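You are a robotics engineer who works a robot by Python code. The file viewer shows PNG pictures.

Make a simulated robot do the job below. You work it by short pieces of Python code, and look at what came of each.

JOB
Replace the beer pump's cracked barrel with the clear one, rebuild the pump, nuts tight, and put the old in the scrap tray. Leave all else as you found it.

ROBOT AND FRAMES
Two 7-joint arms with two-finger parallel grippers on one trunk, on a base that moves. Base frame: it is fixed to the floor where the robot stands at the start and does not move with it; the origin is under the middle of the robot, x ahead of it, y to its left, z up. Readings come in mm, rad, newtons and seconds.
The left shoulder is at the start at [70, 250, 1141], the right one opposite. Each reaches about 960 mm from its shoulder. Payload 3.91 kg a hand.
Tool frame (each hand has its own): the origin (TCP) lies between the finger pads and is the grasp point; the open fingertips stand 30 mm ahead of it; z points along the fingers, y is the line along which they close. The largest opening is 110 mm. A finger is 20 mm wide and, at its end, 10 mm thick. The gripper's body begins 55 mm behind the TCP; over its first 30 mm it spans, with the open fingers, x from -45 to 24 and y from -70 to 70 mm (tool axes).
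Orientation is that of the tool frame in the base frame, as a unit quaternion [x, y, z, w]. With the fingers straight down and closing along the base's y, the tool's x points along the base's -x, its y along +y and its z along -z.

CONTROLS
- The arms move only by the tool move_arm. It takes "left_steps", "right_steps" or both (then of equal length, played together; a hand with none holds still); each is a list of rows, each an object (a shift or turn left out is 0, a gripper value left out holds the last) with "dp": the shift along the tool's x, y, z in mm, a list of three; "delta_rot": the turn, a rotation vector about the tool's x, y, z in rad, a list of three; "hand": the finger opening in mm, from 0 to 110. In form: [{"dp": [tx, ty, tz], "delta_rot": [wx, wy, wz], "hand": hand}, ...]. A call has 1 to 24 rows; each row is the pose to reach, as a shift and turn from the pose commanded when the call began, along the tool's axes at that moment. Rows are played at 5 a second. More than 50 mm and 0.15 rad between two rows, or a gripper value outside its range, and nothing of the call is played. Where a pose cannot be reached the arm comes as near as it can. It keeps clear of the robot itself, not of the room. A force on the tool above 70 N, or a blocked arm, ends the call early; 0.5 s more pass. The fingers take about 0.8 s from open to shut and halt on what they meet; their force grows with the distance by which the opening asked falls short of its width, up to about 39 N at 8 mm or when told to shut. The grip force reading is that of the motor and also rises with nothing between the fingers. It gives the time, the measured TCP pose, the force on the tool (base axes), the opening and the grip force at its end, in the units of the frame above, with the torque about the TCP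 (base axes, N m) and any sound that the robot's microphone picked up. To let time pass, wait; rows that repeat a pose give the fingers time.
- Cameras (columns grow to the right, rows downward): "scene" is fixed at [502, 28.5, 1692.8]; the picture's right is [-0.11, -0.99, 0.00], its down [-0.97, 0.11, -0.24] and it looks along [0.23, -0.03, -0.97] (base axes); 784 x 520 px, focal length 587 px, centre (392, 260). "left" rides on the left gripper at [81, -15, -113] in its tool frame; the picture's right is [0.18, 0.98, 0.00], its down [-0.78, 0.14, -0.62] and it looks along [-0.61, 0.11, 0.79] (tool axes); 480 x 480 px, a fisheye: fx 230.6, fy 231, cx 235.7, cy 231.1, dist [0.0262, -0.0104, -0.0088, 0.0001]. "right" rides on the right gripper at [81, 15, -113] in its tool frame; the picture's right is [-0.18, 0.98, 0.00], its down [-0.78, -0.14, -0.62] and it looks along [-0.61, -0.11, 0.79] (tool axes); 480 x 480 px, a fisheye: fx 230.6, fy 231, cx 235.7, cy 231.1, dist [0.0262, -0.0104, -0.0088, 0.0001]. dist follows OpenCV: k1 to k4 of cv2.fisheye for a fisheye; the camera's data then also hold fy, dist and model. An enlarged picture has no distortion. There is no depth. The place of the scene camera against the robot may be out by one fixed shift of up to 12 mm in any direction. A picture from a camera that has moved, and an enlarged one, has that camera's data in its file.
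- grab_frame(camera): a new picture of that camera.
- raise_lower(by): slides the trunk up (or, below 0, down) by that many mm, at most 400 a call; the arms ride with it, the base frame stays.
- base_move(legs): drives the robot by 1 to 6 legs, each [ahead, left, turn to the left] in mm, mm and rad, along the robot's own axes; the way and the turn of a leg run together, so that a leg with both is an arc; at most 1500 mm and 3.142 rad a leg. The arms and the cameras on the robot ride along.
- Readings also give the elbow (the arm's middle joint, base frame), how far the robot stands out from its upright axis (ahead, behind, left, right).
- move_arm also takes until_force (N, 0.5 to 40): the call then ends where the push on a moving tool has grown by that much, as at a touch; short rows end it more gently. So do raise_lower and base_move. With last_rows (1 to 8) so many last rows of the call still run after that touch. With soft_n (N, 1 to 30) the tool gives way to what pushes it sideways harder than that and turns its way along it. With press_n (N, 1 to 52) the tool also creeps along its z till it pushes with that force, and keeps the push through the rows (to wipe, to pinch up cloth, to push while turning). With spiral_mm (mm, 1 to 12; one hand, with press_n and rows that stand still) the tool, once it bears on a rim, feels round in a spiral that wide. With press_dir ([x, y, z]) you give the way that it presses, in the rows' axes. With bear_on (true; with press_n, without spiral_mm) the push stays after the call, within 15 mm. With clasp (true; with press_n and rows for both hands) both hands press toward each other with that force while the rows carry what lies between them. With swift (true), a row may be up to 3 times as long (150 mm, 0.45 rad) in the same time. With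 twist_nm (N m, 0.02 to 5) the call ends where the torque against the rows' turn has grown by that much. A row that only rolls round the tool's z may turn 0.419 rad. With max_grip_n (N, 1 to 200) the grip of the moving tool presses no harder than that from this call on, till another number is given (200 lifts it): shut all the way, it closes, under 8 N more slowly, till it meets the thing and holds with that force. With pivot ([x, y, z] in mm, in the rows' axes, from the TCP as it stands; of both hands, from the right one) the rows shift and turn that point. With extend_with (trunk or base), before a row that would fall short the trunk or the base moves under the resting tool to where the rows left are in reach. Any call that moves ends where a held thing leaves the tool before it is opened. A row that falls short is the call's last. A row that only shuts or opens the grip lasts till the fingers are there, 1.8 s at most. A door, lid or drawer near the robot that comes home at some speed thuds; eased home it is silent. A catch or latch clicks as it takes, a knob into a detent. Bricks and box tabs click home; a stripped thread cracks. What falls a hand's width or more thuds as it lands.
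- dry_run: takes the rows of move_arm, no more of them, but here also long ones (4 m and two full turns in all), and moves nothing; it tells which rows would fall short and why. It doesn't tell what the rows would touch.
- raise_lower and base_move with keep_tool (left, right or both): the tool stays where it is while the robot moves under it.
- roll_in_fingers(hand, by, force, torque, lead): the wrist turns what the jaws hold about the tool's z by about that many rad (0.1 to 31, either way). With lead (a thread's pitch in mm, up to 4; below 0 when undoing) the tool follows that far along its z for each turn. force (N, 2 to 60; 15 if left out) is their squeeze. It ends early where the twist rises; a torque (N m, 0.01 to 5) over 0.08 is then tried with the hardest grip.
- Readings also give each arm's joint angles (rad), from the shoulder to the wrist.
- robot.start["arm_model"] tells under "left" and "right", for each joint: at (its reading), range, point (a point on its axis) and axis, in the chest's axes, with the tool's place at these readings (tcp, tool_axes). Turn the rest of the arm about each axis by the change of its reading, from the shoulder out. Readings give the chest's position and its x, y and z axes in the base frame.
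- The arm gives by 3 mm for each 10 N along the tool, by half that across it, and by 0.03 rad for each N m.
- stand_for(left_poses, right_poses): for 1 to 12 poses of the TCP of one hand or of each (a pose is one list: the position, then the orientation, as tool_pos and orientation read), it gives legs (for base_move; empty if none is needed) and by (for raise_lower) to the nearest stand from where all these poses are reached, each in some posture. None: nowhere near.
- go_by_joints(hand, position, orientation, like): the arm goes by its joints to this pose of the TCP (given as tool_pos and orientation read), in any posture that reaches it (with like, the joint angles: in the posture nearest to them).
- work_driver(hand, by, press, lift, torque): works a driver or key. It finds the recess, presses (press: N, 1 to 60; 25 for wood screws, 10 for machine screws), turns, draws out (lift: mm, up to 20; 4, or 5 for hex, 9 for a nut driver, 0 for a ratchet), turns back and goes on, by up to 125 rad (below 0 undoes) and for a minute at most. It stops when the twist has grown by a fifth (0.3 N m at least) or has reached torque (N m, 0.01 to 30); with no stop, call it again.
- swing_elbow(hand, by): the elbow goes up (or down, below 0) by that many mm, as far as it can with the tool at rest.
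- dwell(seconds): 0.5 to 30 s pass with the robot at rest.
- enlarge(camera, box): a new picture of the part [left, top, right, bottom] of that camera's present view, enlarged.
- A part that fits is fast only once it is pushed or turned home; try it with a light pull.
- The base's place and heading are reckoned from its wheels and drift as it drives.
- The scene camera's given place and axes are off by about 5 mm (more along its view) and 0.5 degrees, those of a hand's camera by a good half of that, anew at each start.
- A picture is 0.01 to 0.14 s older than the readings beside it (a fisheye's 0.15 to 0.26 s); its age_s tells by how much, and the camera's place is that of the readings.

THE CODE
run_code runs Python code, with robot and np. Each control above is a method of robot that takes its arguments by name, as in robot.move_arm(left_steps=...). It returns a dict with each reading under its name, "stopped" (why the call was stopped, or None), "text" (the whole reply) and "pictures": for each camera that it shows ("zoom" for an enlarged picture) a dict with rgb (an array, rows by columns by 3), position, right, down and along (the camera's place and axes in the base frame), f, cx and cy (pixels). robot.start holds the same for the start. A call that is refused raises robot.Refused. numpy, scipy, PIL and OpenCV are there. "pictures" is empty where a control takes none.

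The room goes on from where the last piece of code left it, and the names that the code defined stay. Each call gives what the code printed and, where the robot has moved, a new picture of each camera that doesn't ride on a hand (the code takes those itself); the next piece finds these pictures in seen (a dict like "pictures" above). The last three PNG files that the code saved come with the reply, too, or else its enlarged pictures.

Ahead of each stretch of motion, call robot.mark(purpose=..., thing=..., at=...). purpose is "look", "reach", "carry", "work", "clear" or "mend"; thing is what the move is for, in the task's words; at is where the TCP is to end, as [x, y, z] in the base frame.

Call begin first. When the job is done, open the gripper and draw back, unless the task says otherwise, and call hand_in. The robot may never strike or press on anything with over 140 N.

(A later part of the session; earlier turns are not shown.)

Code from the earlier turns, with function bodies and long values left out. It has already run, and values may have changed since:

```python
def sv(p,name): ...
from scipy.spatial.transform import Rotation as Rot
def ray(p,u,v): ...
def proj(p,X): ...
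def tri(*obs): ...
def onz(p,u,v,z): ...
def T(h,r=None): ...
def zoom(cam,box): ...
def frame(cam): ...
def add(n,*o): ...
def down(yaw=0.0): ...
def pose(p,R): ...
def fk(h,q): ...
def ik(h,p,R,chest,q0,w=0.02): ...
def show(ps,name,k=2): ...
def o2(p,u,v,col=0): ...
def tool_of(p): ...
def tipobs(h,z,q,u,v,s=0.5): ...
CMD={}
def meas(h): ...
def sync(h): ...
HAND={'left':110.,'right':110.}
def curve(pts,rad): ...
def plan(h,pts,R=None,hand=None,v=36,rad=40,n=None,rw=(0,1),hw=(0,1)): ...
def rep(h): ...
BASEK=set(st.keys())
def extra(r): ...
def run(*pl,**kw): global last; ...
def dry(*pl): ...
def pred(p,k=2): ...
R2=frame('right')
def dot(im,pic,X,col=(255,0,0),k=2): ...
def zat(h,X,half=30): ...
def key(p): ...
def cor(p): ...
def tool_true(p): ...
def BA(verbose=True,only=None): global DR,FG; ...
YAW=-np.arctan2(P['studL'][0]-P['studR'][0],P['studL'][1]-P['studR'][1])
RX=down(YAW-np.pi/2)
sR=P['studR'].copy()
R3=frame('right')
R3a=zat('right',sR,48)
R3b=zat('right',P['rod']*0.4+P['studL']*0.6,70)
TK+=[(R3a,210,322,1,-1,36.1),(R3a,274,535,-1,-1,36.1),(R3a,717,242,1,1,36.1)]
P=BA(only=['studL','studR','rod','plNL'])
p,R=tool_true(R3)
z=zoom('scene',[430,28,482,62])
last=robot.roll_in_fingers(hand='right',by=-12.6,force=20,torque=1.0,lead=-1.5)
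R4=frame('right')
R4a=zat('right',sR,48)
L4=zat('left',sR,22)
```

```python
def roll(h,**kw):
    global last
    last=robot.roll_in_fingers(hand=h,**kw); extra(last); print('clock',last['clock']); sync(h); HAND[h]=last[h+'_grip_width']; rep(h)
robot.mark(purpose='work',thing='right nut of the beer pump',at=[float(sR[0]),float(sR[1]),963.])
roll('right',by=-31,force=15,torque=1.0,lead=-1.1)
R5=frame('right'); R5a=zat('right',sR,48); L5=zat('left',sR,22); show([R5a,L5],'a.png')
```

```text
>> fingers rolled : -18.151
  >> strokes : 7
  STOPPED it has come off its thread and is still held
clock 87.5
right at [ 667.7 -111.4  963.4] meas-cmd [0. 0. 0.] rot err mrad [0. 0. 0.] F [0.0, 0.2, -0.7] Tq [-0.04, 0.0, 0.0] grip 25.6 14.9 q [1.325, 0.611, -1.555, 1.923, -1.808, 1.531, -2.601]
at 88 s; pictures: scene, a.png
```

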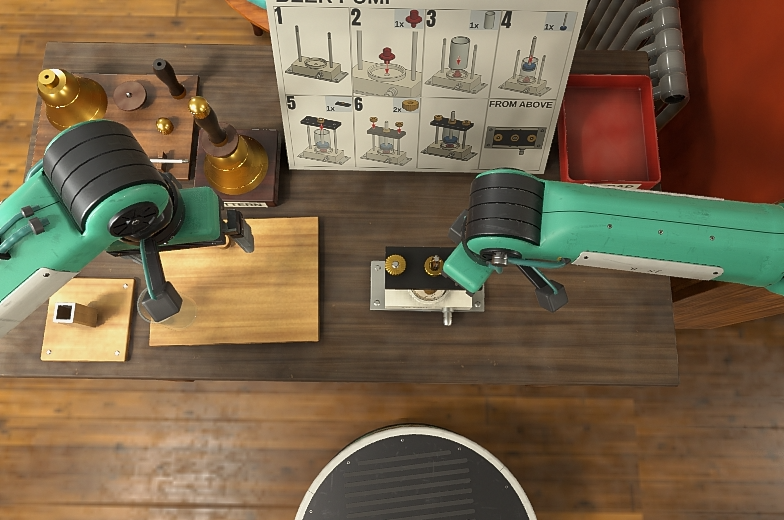

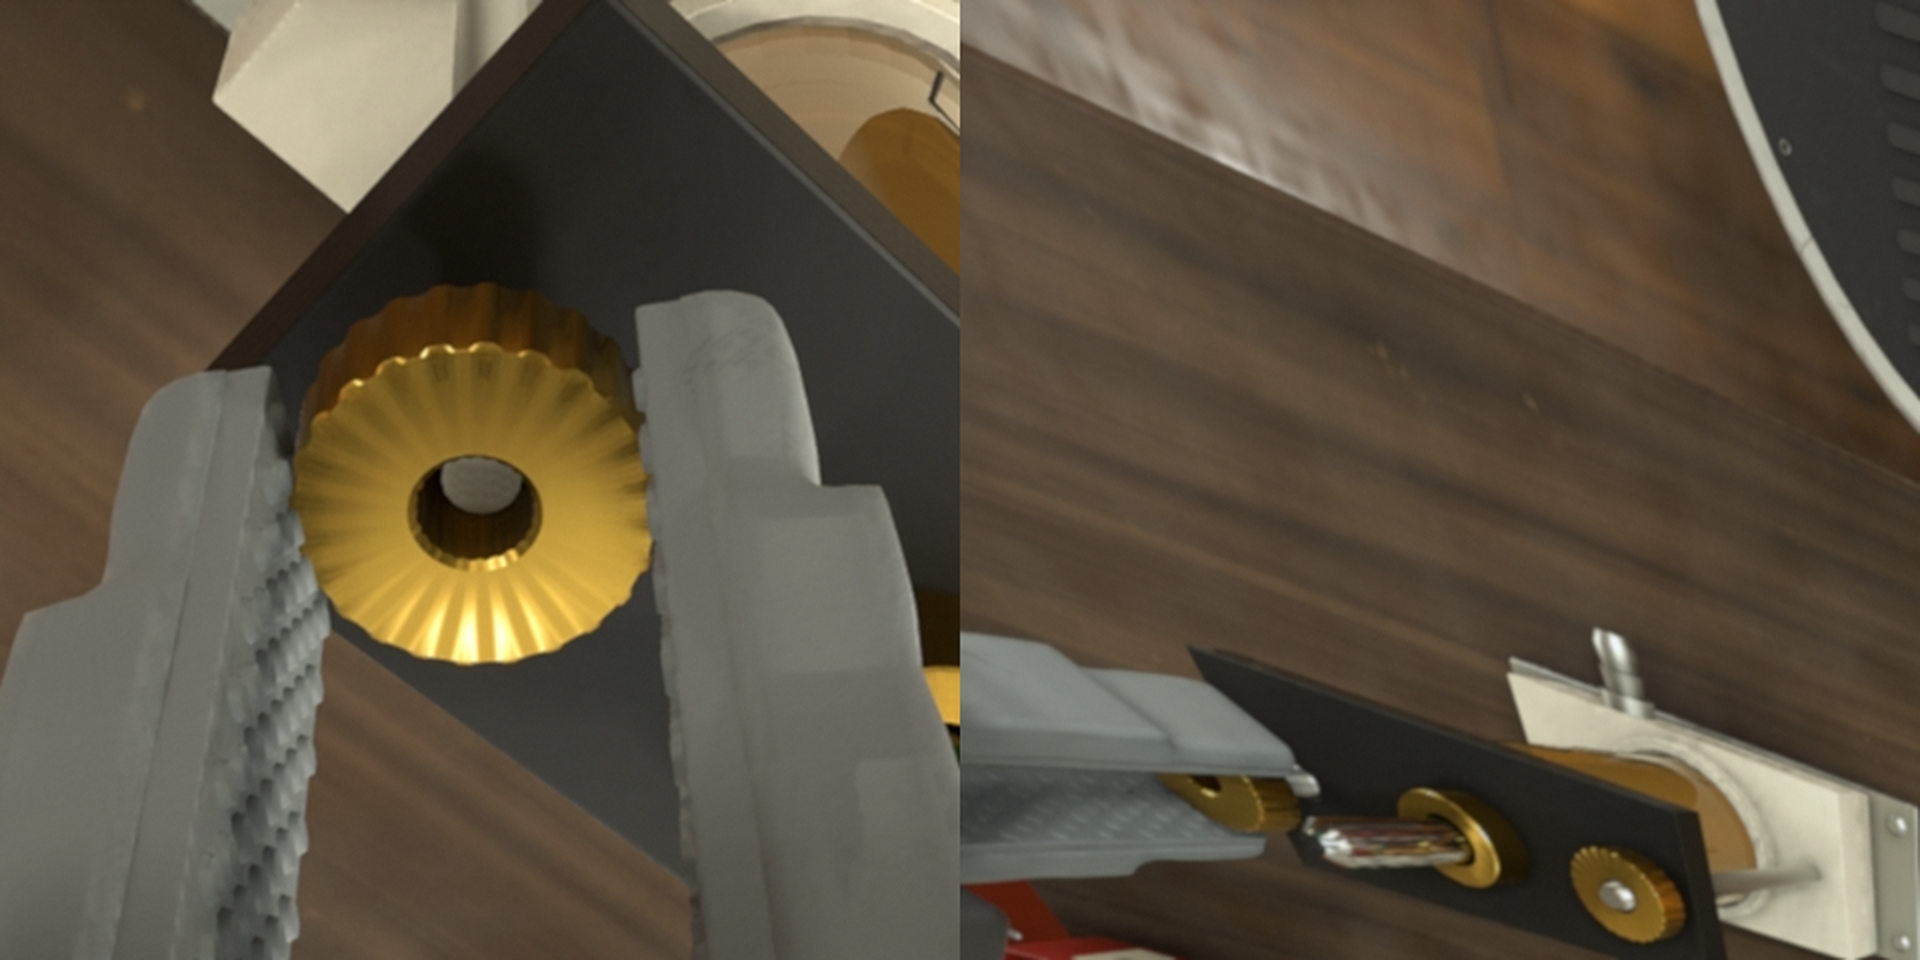

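```python
R5b=zat('right',[650,-100,890],75); show([R5,R5b],'a.png'); print(pred(R5b))
NUTR_OFF=CMD['right']
p0=CMD['right'][0]; print('yaw now',np.degrees((CMD['right'][1]*down().inv()).as_rotvec()))
nR=np.array([650.,-265.]); RN=down(np.radians(-20))
robot.mark(purpose='carry',thing='right nut of the beer pump',at=[650.,-265.,816.])
run(plan('right',[p0+[0.5,0,22]],v=8),until_force=10)
R6a=zat('right',p0+[0,0,-5],48); show([R6a],'b.png')
```

```text
{'studR': [312.0, 747.0], 'plNR': [383.0, 476.0], 'bpNL': [818.0, 665.0], 'bpNR': [315.0, 141.0], 'scNL': [764.0, 676.0], 'scNR': [317.0, 223.0], 'plNLb': [902.0, 939.0], 'scFL': [598.0, 804.0], 'scFR': [155.0, 421.0], 'blkNL': [791.0, 670.0], 'blkNR': [396.0, 261.0]}
yaw now [-0.5  0.3 44.5]
  >> right joints allow a turn about the tool's z of : [5.76, -0.349]
right at [ 669.3 -112.3  986.2] meas-cmd [ 1.1 -0.9  0.9] rot err mrad [ 1.3  1.2 -0.4] F [0.6, -0.3, 0.0] Tq [0.0, -0.02, 0.0] grip 25.1 37.2 q [1.356, 0.613, -1.532, 1.936, -1.77, 1.562, -2.597]
at 89 s; pictures: scene, a.png, b.png
```

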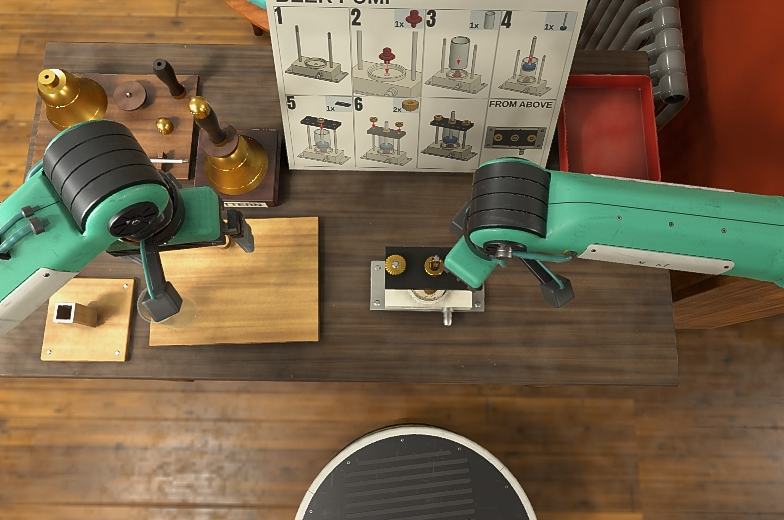

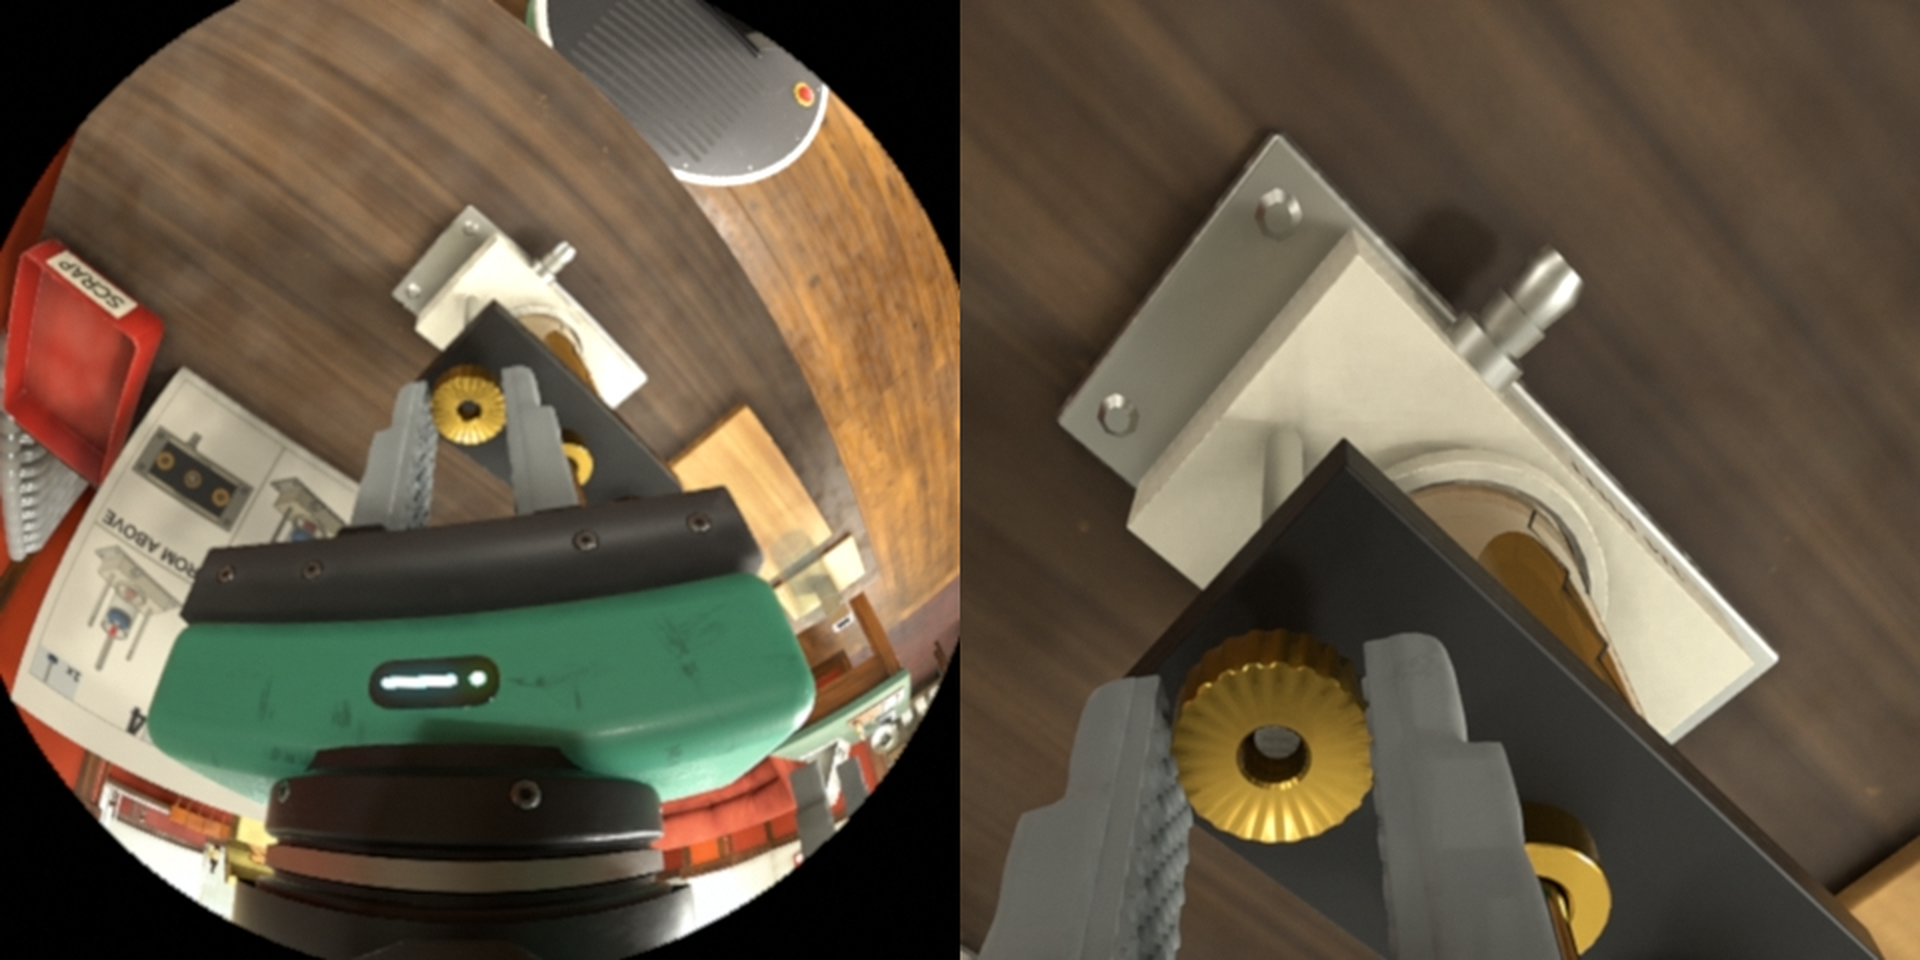

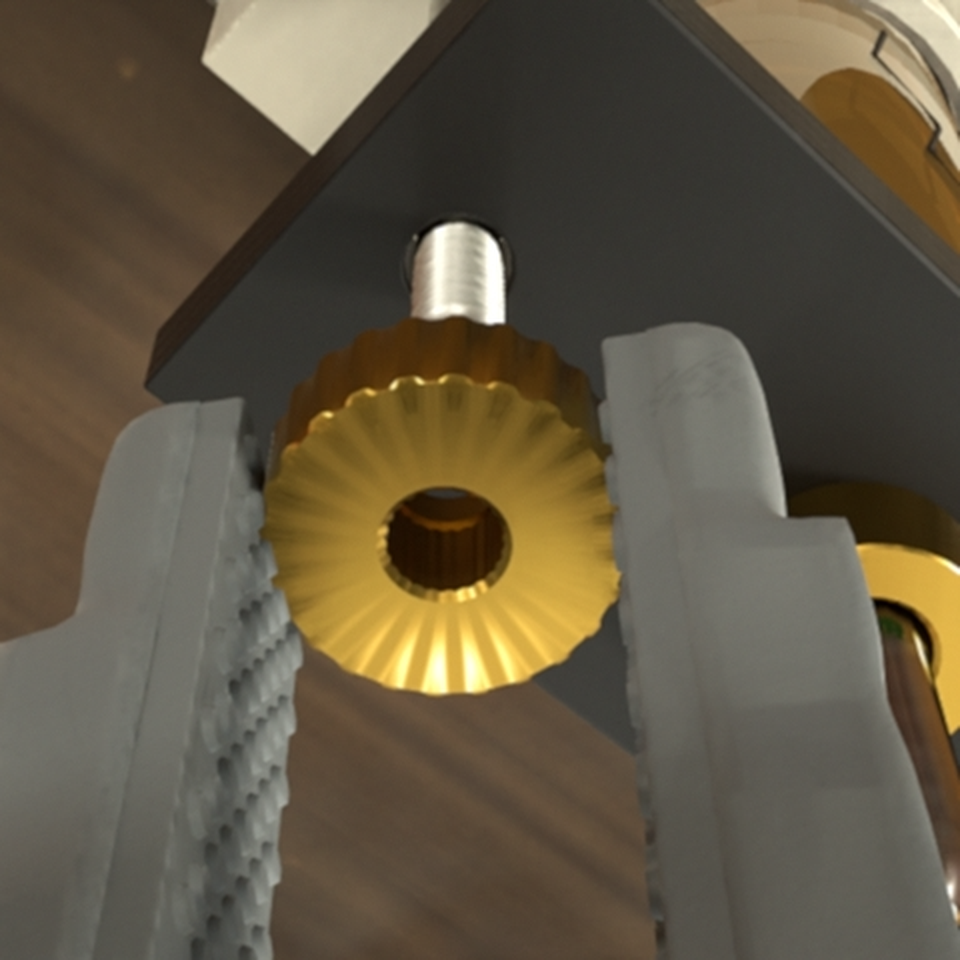

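```python
add('studR',o2(R5a,481,480)); add('plNR',o2(R5b,1344,468,1)); add('bpNR',o2(R5b,1276,134,1)); add('bpNL',o2(R5b,1779,657,1))
add('scNR',o2(R5b,1278,214,1)); add('scFR',o2(R5b,1116,415,1)); add('blkNR',o2(R5b,1358,253,1)); add('blkNL',o2(R5b,1754,662,1))
TK+=[(R5a,271,365,1,-1,25.6),(R5a,635,305,1,1,25.6)]
P=BA(only=['studL','studR','rod','plNL','bpNR','bdNR'])
sL=P['studL'].copy()
def both(fa,fb):
    n=max(len(fa(None)['rows']),len(fb(None)['rows'])); return fa(n),fb(n)
a,b=both(lambda n:plan('right',[[nR[0],nR[1],992],[nR[0],nR[1],827]],RN,rad=70,n=n,rw=(0.1,0.9)),
         lambda n:plan('left',[[sL[0],sL[1],1040],[sL[0],sL[1],980]],RX,hand=38,rad=45,n=n,rw=(0,0.92),hw=(0,0.6)))
print(len(a['rows'])); dry(a,b)
```

```text
scene [ 8.4 -9.4  2.8] [-0.27, 0.3, 0.11]
left [0.7 1.1 2.1] [-0.13, -0.24, -0.09]
right [ 0.9 -0.7 -4.7] [-0.18, 0.04, -0.35]
drift [ 5.4 -2. ] -0.0003 finger [9.9 0.8]
pose right [ 367.9 -207.  1129.2] [-0.1 -0.  -0.1] [-0.5  0.6  0.3]
studL [682.6  -8.7 936.2] [0.  0.9 1.1 0.2 0.1 0.1]
studR [ 669.4 -111.7  936.3] [0.  0.5 0.8 0.1 0.1 0.1]
rod [676.2 -60.2 967.2] [0.1 0.6 0.2 0.2 0.1]
plNL [656.    8.5 917.8] [0.3 0.8 1.2 0.4 0.1 0.1]
bpNR [ 626.5 -143.7  783.6] [0.1 0.5 0.  0.8 0.4 0.2]
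bdNR [609.9 116.4 789.3] [0.1 1.3 1.6]
known [0.1 0.1 0.1 0.2 0.2 0.1 0.2 0.4 0.1 0.1 0.1 0.1 0.5 0.  0.1 0.1]
19
every row is in reach
at 89 s; pictures: scene
```

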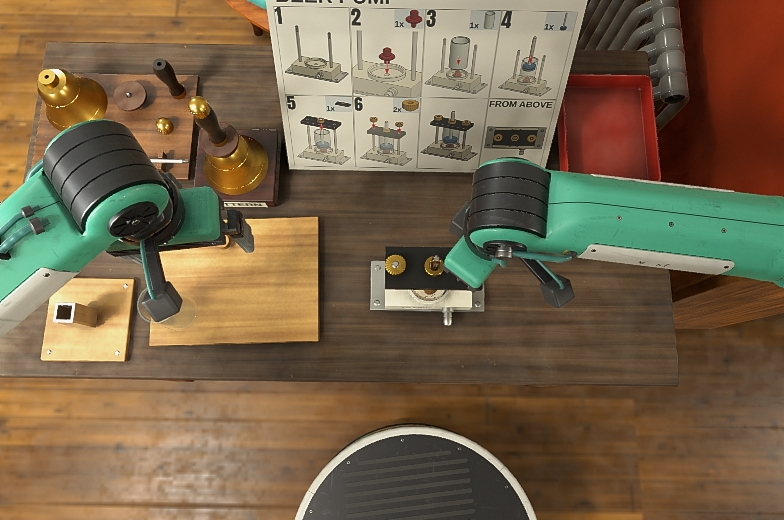

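```python
run(a,b)
run(plan('right',[[nR[0],nR[1],809]],v=2.6),until_force=3)
R7a=zat('right',CMD['right'][0]+[0,0,-22],48)
L7=frame('left'); L7a=zat('left',sL+[0,0,5],48); L7b=zat('left',P['rod']+[0,10,-20],70)
show([R7a,L7],'a.png'); show([L7a,L7b],'b.png'); print(pred(L7a));print(pred(L7b))
```

```text
>> left joints allow a turn about the tool's z of : [2.618, -3.491]
  >> right joints allow a turn about the tool's z of : [5.411, -1.222]
right at [ 651.  -265.7  827. ] meas-cmd [ 1.  -0.7  0. ] rot err mrad [ 0.4 -2.6  2.4] F [1.1, 0.5, -0.2] Tq [0.01, -0.03, 0.0] grip 25.1 37.1 q [1.052, 0.92, -1.569, 1.883, -2.014, 1.281, -1.766]
left at [681.   -7.9 980.1] meas-cmd [-1.6  0.8  0.1] rot err mrad [ 3.  -6.   1.9] F [0.5, -0.5, 0.9] Tq [0.01, 0.04, 0.03] grip 38.0 0.1 q [1.274, 0.312, -1.443, 1.744, 1.288, -1.649, -0.293]
  >> right joints allow a turn about the tool's z of : [5.411, -1.222]
  >> stopped in row 8 (right hand) : the force on the tool changed by as much as was asked; the commanded pose now lies on the row's line, as far along as the tool got
  STOPPED stopped in row 8 (right hand): the force on the tool changed by as much as was asked; the commanded pose now lies on the row's line, as far along as the tool got
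right at [ 651.5 -265.5  816.2] meas-cmd [0. 0. 0.] rot err mrad [0. 0. 0.] F [-0.3, 0.1, 0.4] Tq [-0.02, 0.0, 0.02] grip 25.1 37.4 q [1.037, 0.911, -1.576, 1.862, -2.026, 1.264, -1.772]
{'studL': [479.0, 473.0], 'plNL': [159.0, 159.0], 'plFL': [844.0, 283.0], 'bpNR': [105.0, 759.0], 'scNR': [172.0, 726.0], 'plNLb': [177.0, 114.0], 'scFR': [493.0, 783.0], 'blkNR': [102.0, 748.0]}
{'studL': [559.0, 137.0], 'studR': [439.0, 722.0], 'rod': [483.0, 639.0], 'plNR': [270.0, 671.0], 'plFL': [808.0, 7.0], 'bpNR': [304.0, 332.0], 'scNR': [349.0, 309.0], 'trNL': [933.0, 856.0], 'scFR': [569.0, 348.0], 'blkNR': [302.0, 324.0]}
at 96 s; pictures: scene, a.png, b.png
```

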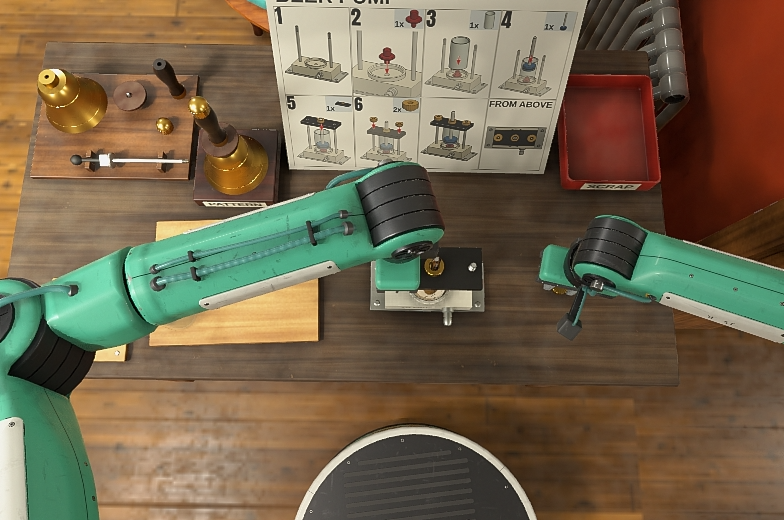

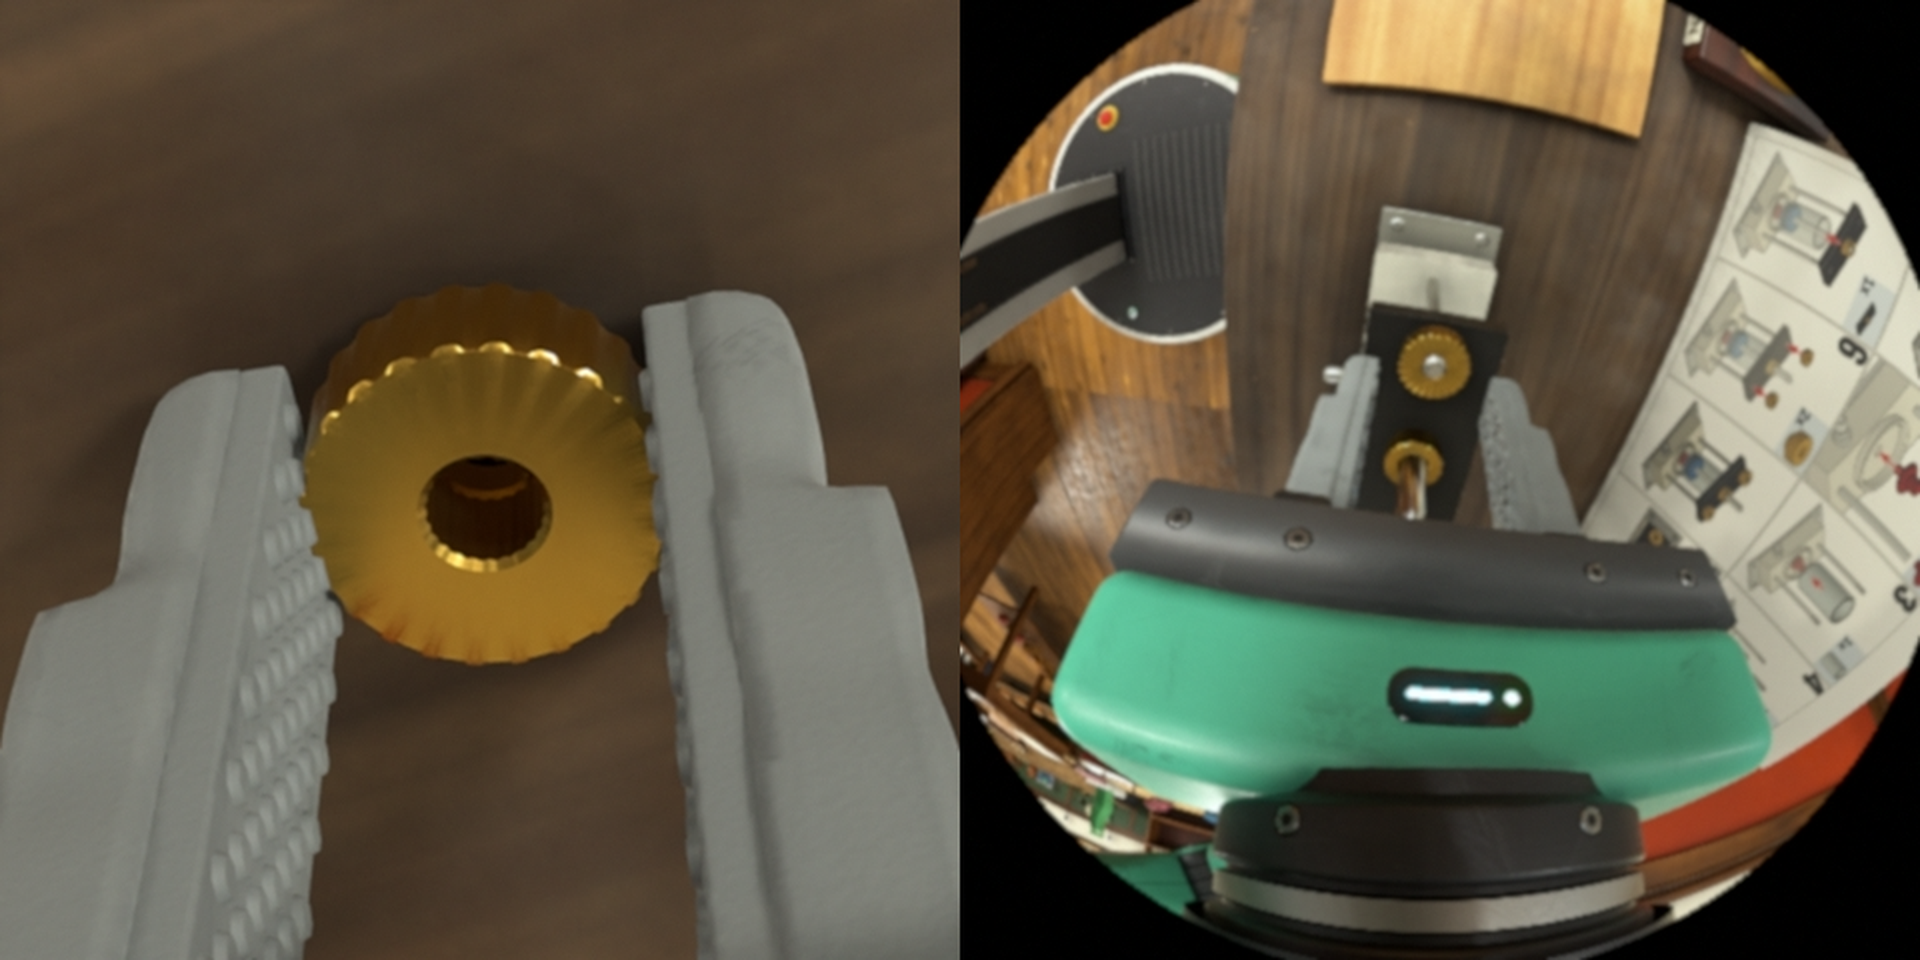

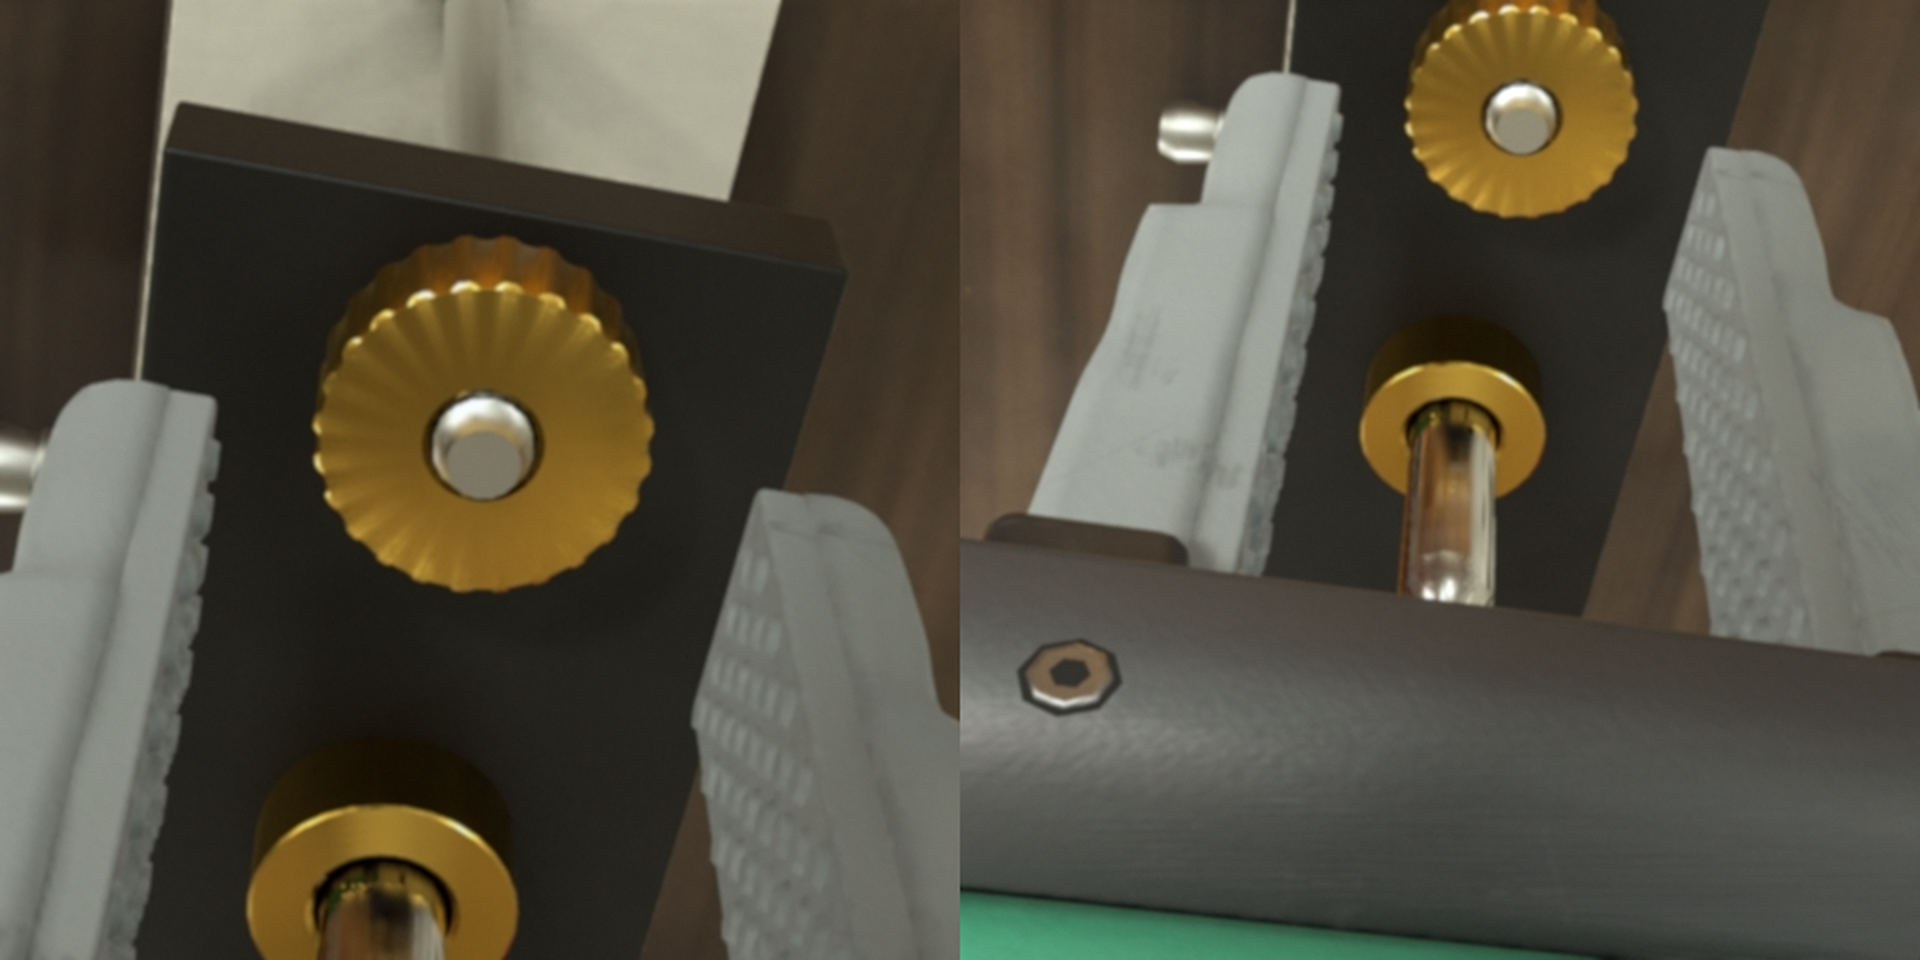

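```python
L7c=zat('left',[682,20,800],60); print(pred(L7c)); show([L7c],'a.png')
NUTR=CMD['right']
def grip(h,w,**kw):
    global last
    last=robot.move_arm(**{h+'_steps':[{'hand':float(w)}]},**kw); extra(last); HAND[h]=w; rep(h)
def release(h,w,pts,**kw):
    HAND[h]=w; pl=plan(h,pts,**kw); pl['rows']=[{'hand':float(w)}]+pl['rows']
    if pl['hand'] is None: pl['hand']=w
    return pl
def extra(r):
    for k,v in r.items():
        if k not in BASEK and 'joints allow' not in k and not k.startswith('stopped'): print('  >>',k,':',v)
    if r['stopped']: print('  STOPPED',r['stopped'])
robot.mark(purpose='clear',thing='right nut of the beer pump',at=[651.,-265.,975.])
run(release('right',42,[NUTR[0]+[0,0,160]],hand=76,hw=(0.2,1)))
add('studL',o2(L7a,483,463)); add('plNL',o2(L7a,165,150)); add('plFL',o2(L7a,847,273)); add('plNLb',o2(L7a,180,102))
TK+=[(L7a,216,396,1,-1,38),(L7a,759,487,1,1,38),(L7a,691,718,-1,1,38)]
R8=frame('right'); R8a=zat('right',[651,-265,794],25); show([R8,R8a],'b.png')
```

```text
{'plNL': [279.0, 826.0], 'plFL': [704.0, 902.0], 'bpNL': [315.0, 463.0], 'scNL': [362.0, 537.0], 'plNLb': [291.0, 798.0], 'scFL': [633.0, 591.0], 'blkNL': [299.0, 628.0]}
right at [ 650.7 -265.1  975.3] meas-cmd [-0.8  0.4 -0.9] rot err mrad [ 0.8 -3.6  0.7] F [-0.5, 0.6, -0.7] Tq [0.02, 0.0, -0.02] grip 74.3 0.0 q [1.243, 0.998, -1.435, 2.061, -1.799, 1.525, -1.742]
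at 98 s; pictures: scene, a.png, b.png
```

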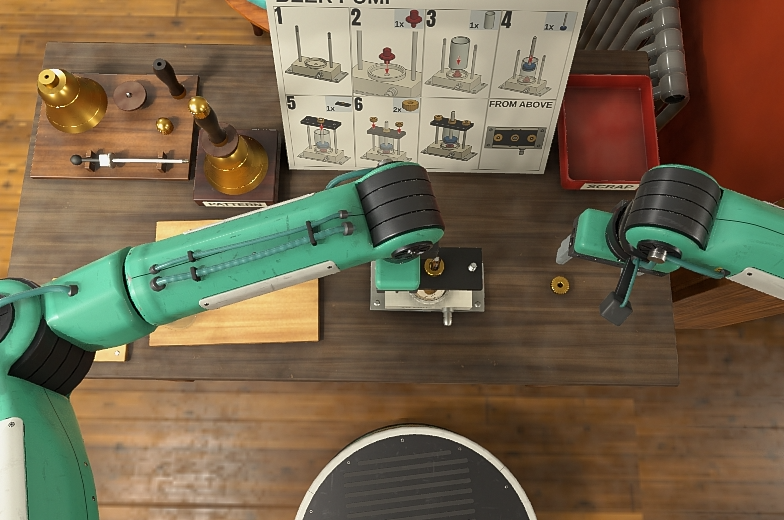

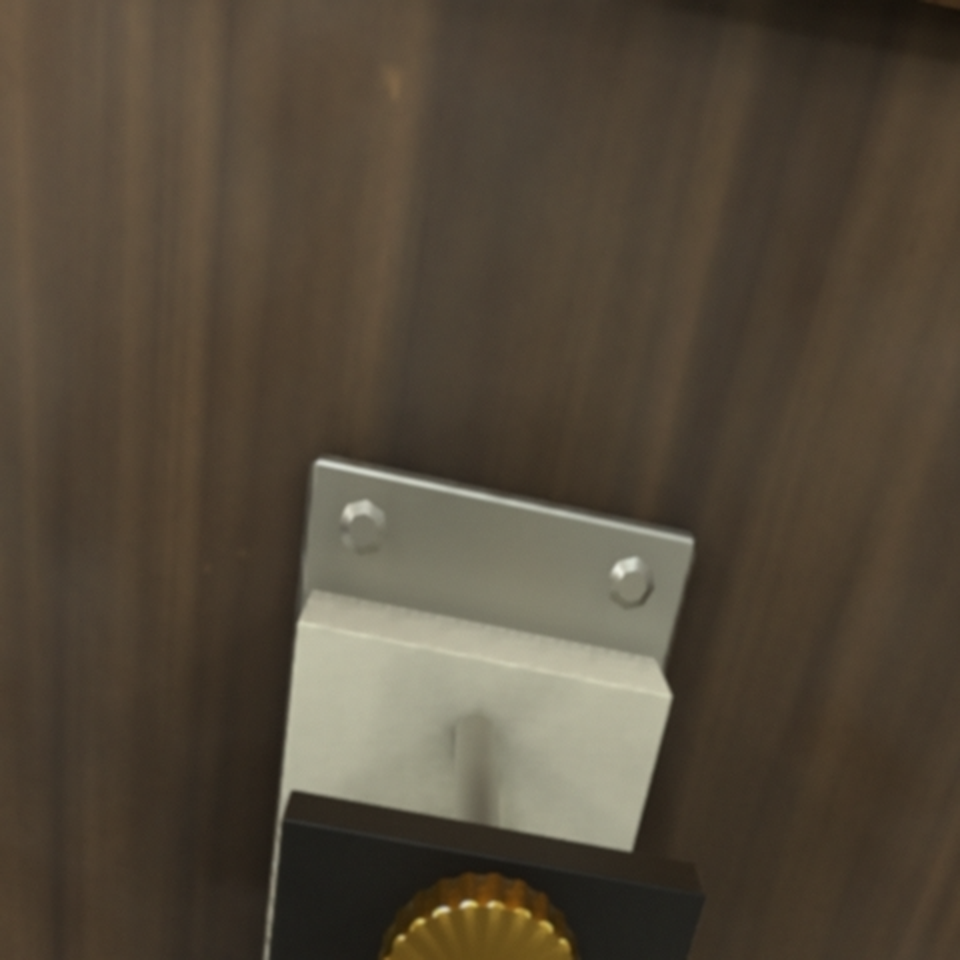

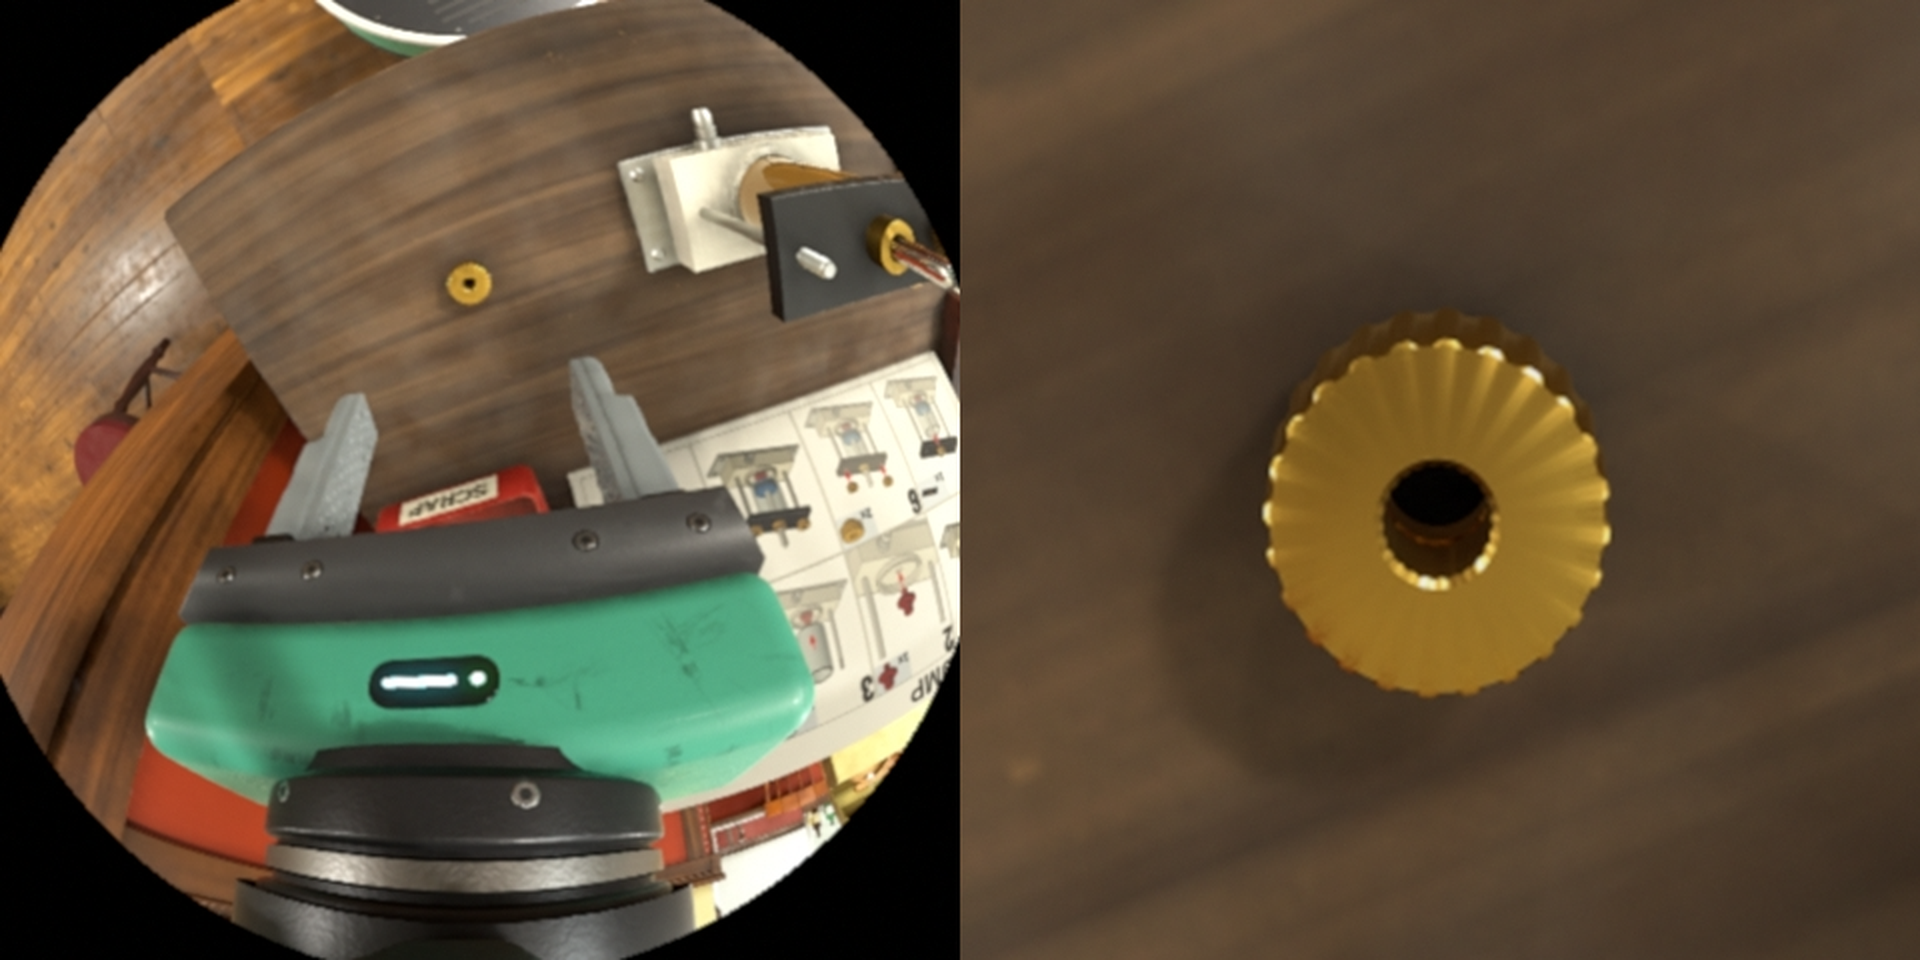

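```python
add('bpNL',o2(L7c,315,458)); add('scNL',o2(L7c,362,528)); add('scFL',o2(L7c,631,583)); add('blkNL',o2(L7c,299,622))
P=BA(only=['studL','studR','rod','plNL','bpNL','bdNR','nbTop'])
sL=P['studL'].copy(); p,R=tool_true(L7); print('tool',p,'stud in tool',R.inv().apply(sL-p))
CMD['left']=(p,Rot.concatenate([R,meas('left')[1],CMD['left'][1]]).mean())
robot.mark(purpose='reach',thing='left nut of the beer pump',at=[float(sL[0]),float(sL[1]),952.])
run(plan('left',[[sL[0],sL[1],952]],RX,v=10))
L9=frame('left'); L9a=zat('left',sL,48); show([L9a],'a.png'); print(pred(L9a))
```

```text
scene [  9.1 -10.2   2.8] [-0.33, 0.23, 0.09]
left [0.6 0.8 2.2] [-0.16, -0.18, -0.1]
right [ 0.9 -0.7 -4.6] [-0.17, 0.06, -0.35]
drift [ 5.2 -1.9] -0.0003 finger [9.9 0.8]
pose right [ 367.9 -207.  1129.2] [-0.1 -0.  -0.1] [-0.5  0.6  0.4]
studL [682.8  -8.6 935.9] [0.  1.  1.1 0.2 0.1 0.1 0. ]
studR [ 669.5 -111.6  936. ] [0.  0.6 0.9 0.1 0.1 0.1]
rod [676.3 -60.1 967. ] [0.1 0.7 0.2 0.1 0.1]
plNL [656.1   8.6 917.5] [0.3 1.  1.1 0.3 0.1 0.1 0.1]
bpNL [648.9  33.4 783.2] [0.2 1.1 1.6 1.3 0.3 0.3 0.2]
nbTop [676.1 325.3 882.2] [0.3 0.1 0.3]
bdNR [609.8 116.7 789.2] [0.1 1.4 1.7]
known [0.1 0.  0.1 0.4 0.2 0.  0.2 0.4 0.1 0.2 0.1 0.1 0.5 0.  0.1 0.1 0.1 0.1
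 0.6]
tool [681.4  -9.7 979.8] stud in tool [ 1.2  1.  43.9]
left at [681.4  -7.8 953.4] meas-cmd [-1.4  0.7  1.4] rot err mrad [ 3.3 -4.4  1.1] F [0.1, -0.1, 0.2] Tq [-0.02, 0.0, -0.01] grip 38.0 0.0 q [1.237, 0.311, -1.47, 1.721, 1.248, -1.614, -0.309]
{'studL': [472.0, 494.0], 'plNL': [106.0, 131.0], 'plFL': [888.0, 265.0], 'bpNR': [57.0, 693.0], 'scNR': [129.0, 658.0], 'plNLb': [126.0, 69.0], 'scFR': [475.0, 718.0], 'blkNR': [52.0, 692.0]}
at 99 s; pictures: scene, a.png
```

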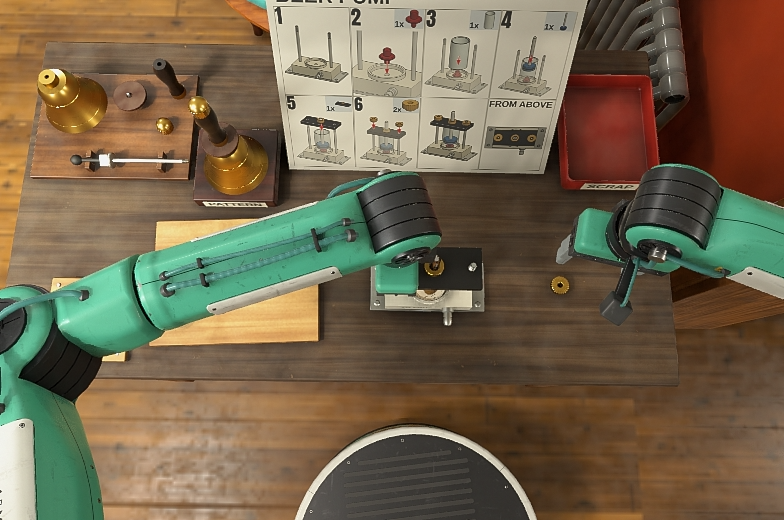

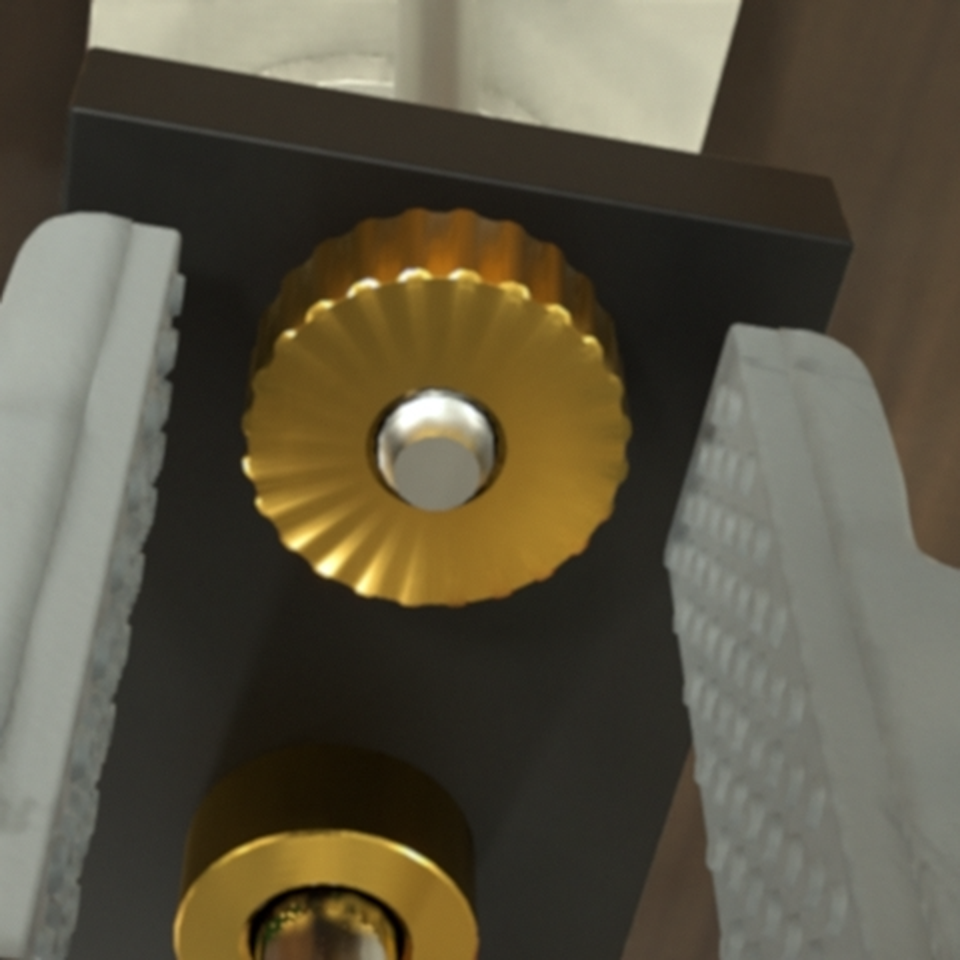

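```python
add('studL',o2(L9a,437,473)); add('plNL',o2(L9a,71,107)); add('plFL',o2(L9a,852,245)); add('plNLb',o2(L9a,93,46))
P=BA(only=['studL','studR','rod'])
sL=P['studL'].copy(); p,R=tool_true(L9); d=R.inv().apply(sL-p); print('tool',p,'stud in tool',d)
if np.hypot(*d[:2])<1.5:
    robot.mark(purpose='work',thing='left nut of the beer pump',at=[float(sL[0]),float(sL[1]),963.])
    roll('left',by=-31,force=20,torque=1.0,lead=-1.25)
    L10a=zat('left',sL,48); show([L10a],'a.png')
```

```text
scene [ 9.1 -9.9  2.6] [-0.34, 0.22, 0.08]
left [0.5 0.9 2.1] [-0.15, -0.17, -0.1]
right [ 0.8 -0.7 -4.6] [-0.17, 0.07, -0.36]
drift [ 4.8 -1.8] -0.0004 finger [9.9 0.8]
pose right [ 367.9 -207.  1129.2] [-0.1 -0.1 -0.1] [-0.6  0.6  0.3]
studL [682.4  -8.4 935.7] [0.  1.  1.2 0.2 0.1 0.2 0.  0. ]
studR [ 669.2 -111.5  935.9] [0.  0.7 1.  0.1 0.1 0.1]
rod [676.  -60.  966.8] [0.1 0.7 0.3 0.1 0.1]
known [0.1 0.  0.1 0.4 0.2 0.  0.2 0.4 0.1 0.2 0.1 0.1 0.5 0.  0.1 0.1 0.1 0.1
 0.6]
tool [682.2  -9.  954.2] stud in tool [ 0.6  0.  18.5]
  >> fingers rolled : -25.133
  >> strokes : 9
  STOPPED it has come off its thread and is still held
clock 150.9
left at [682.7  -8.2 963.4] meas-cmd [0. 0. 0.] rot err mrad [0. 0. 0.] F [-0.8, 1.0, 0.0] Tq [0.03, -0.02, 0.02] grip 25.3 16.5 q [0.916, 0.199, -1.047, 1.709, 0.948, -1.96, 2.686]
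at 151 s; pictures: scene, a.png
```

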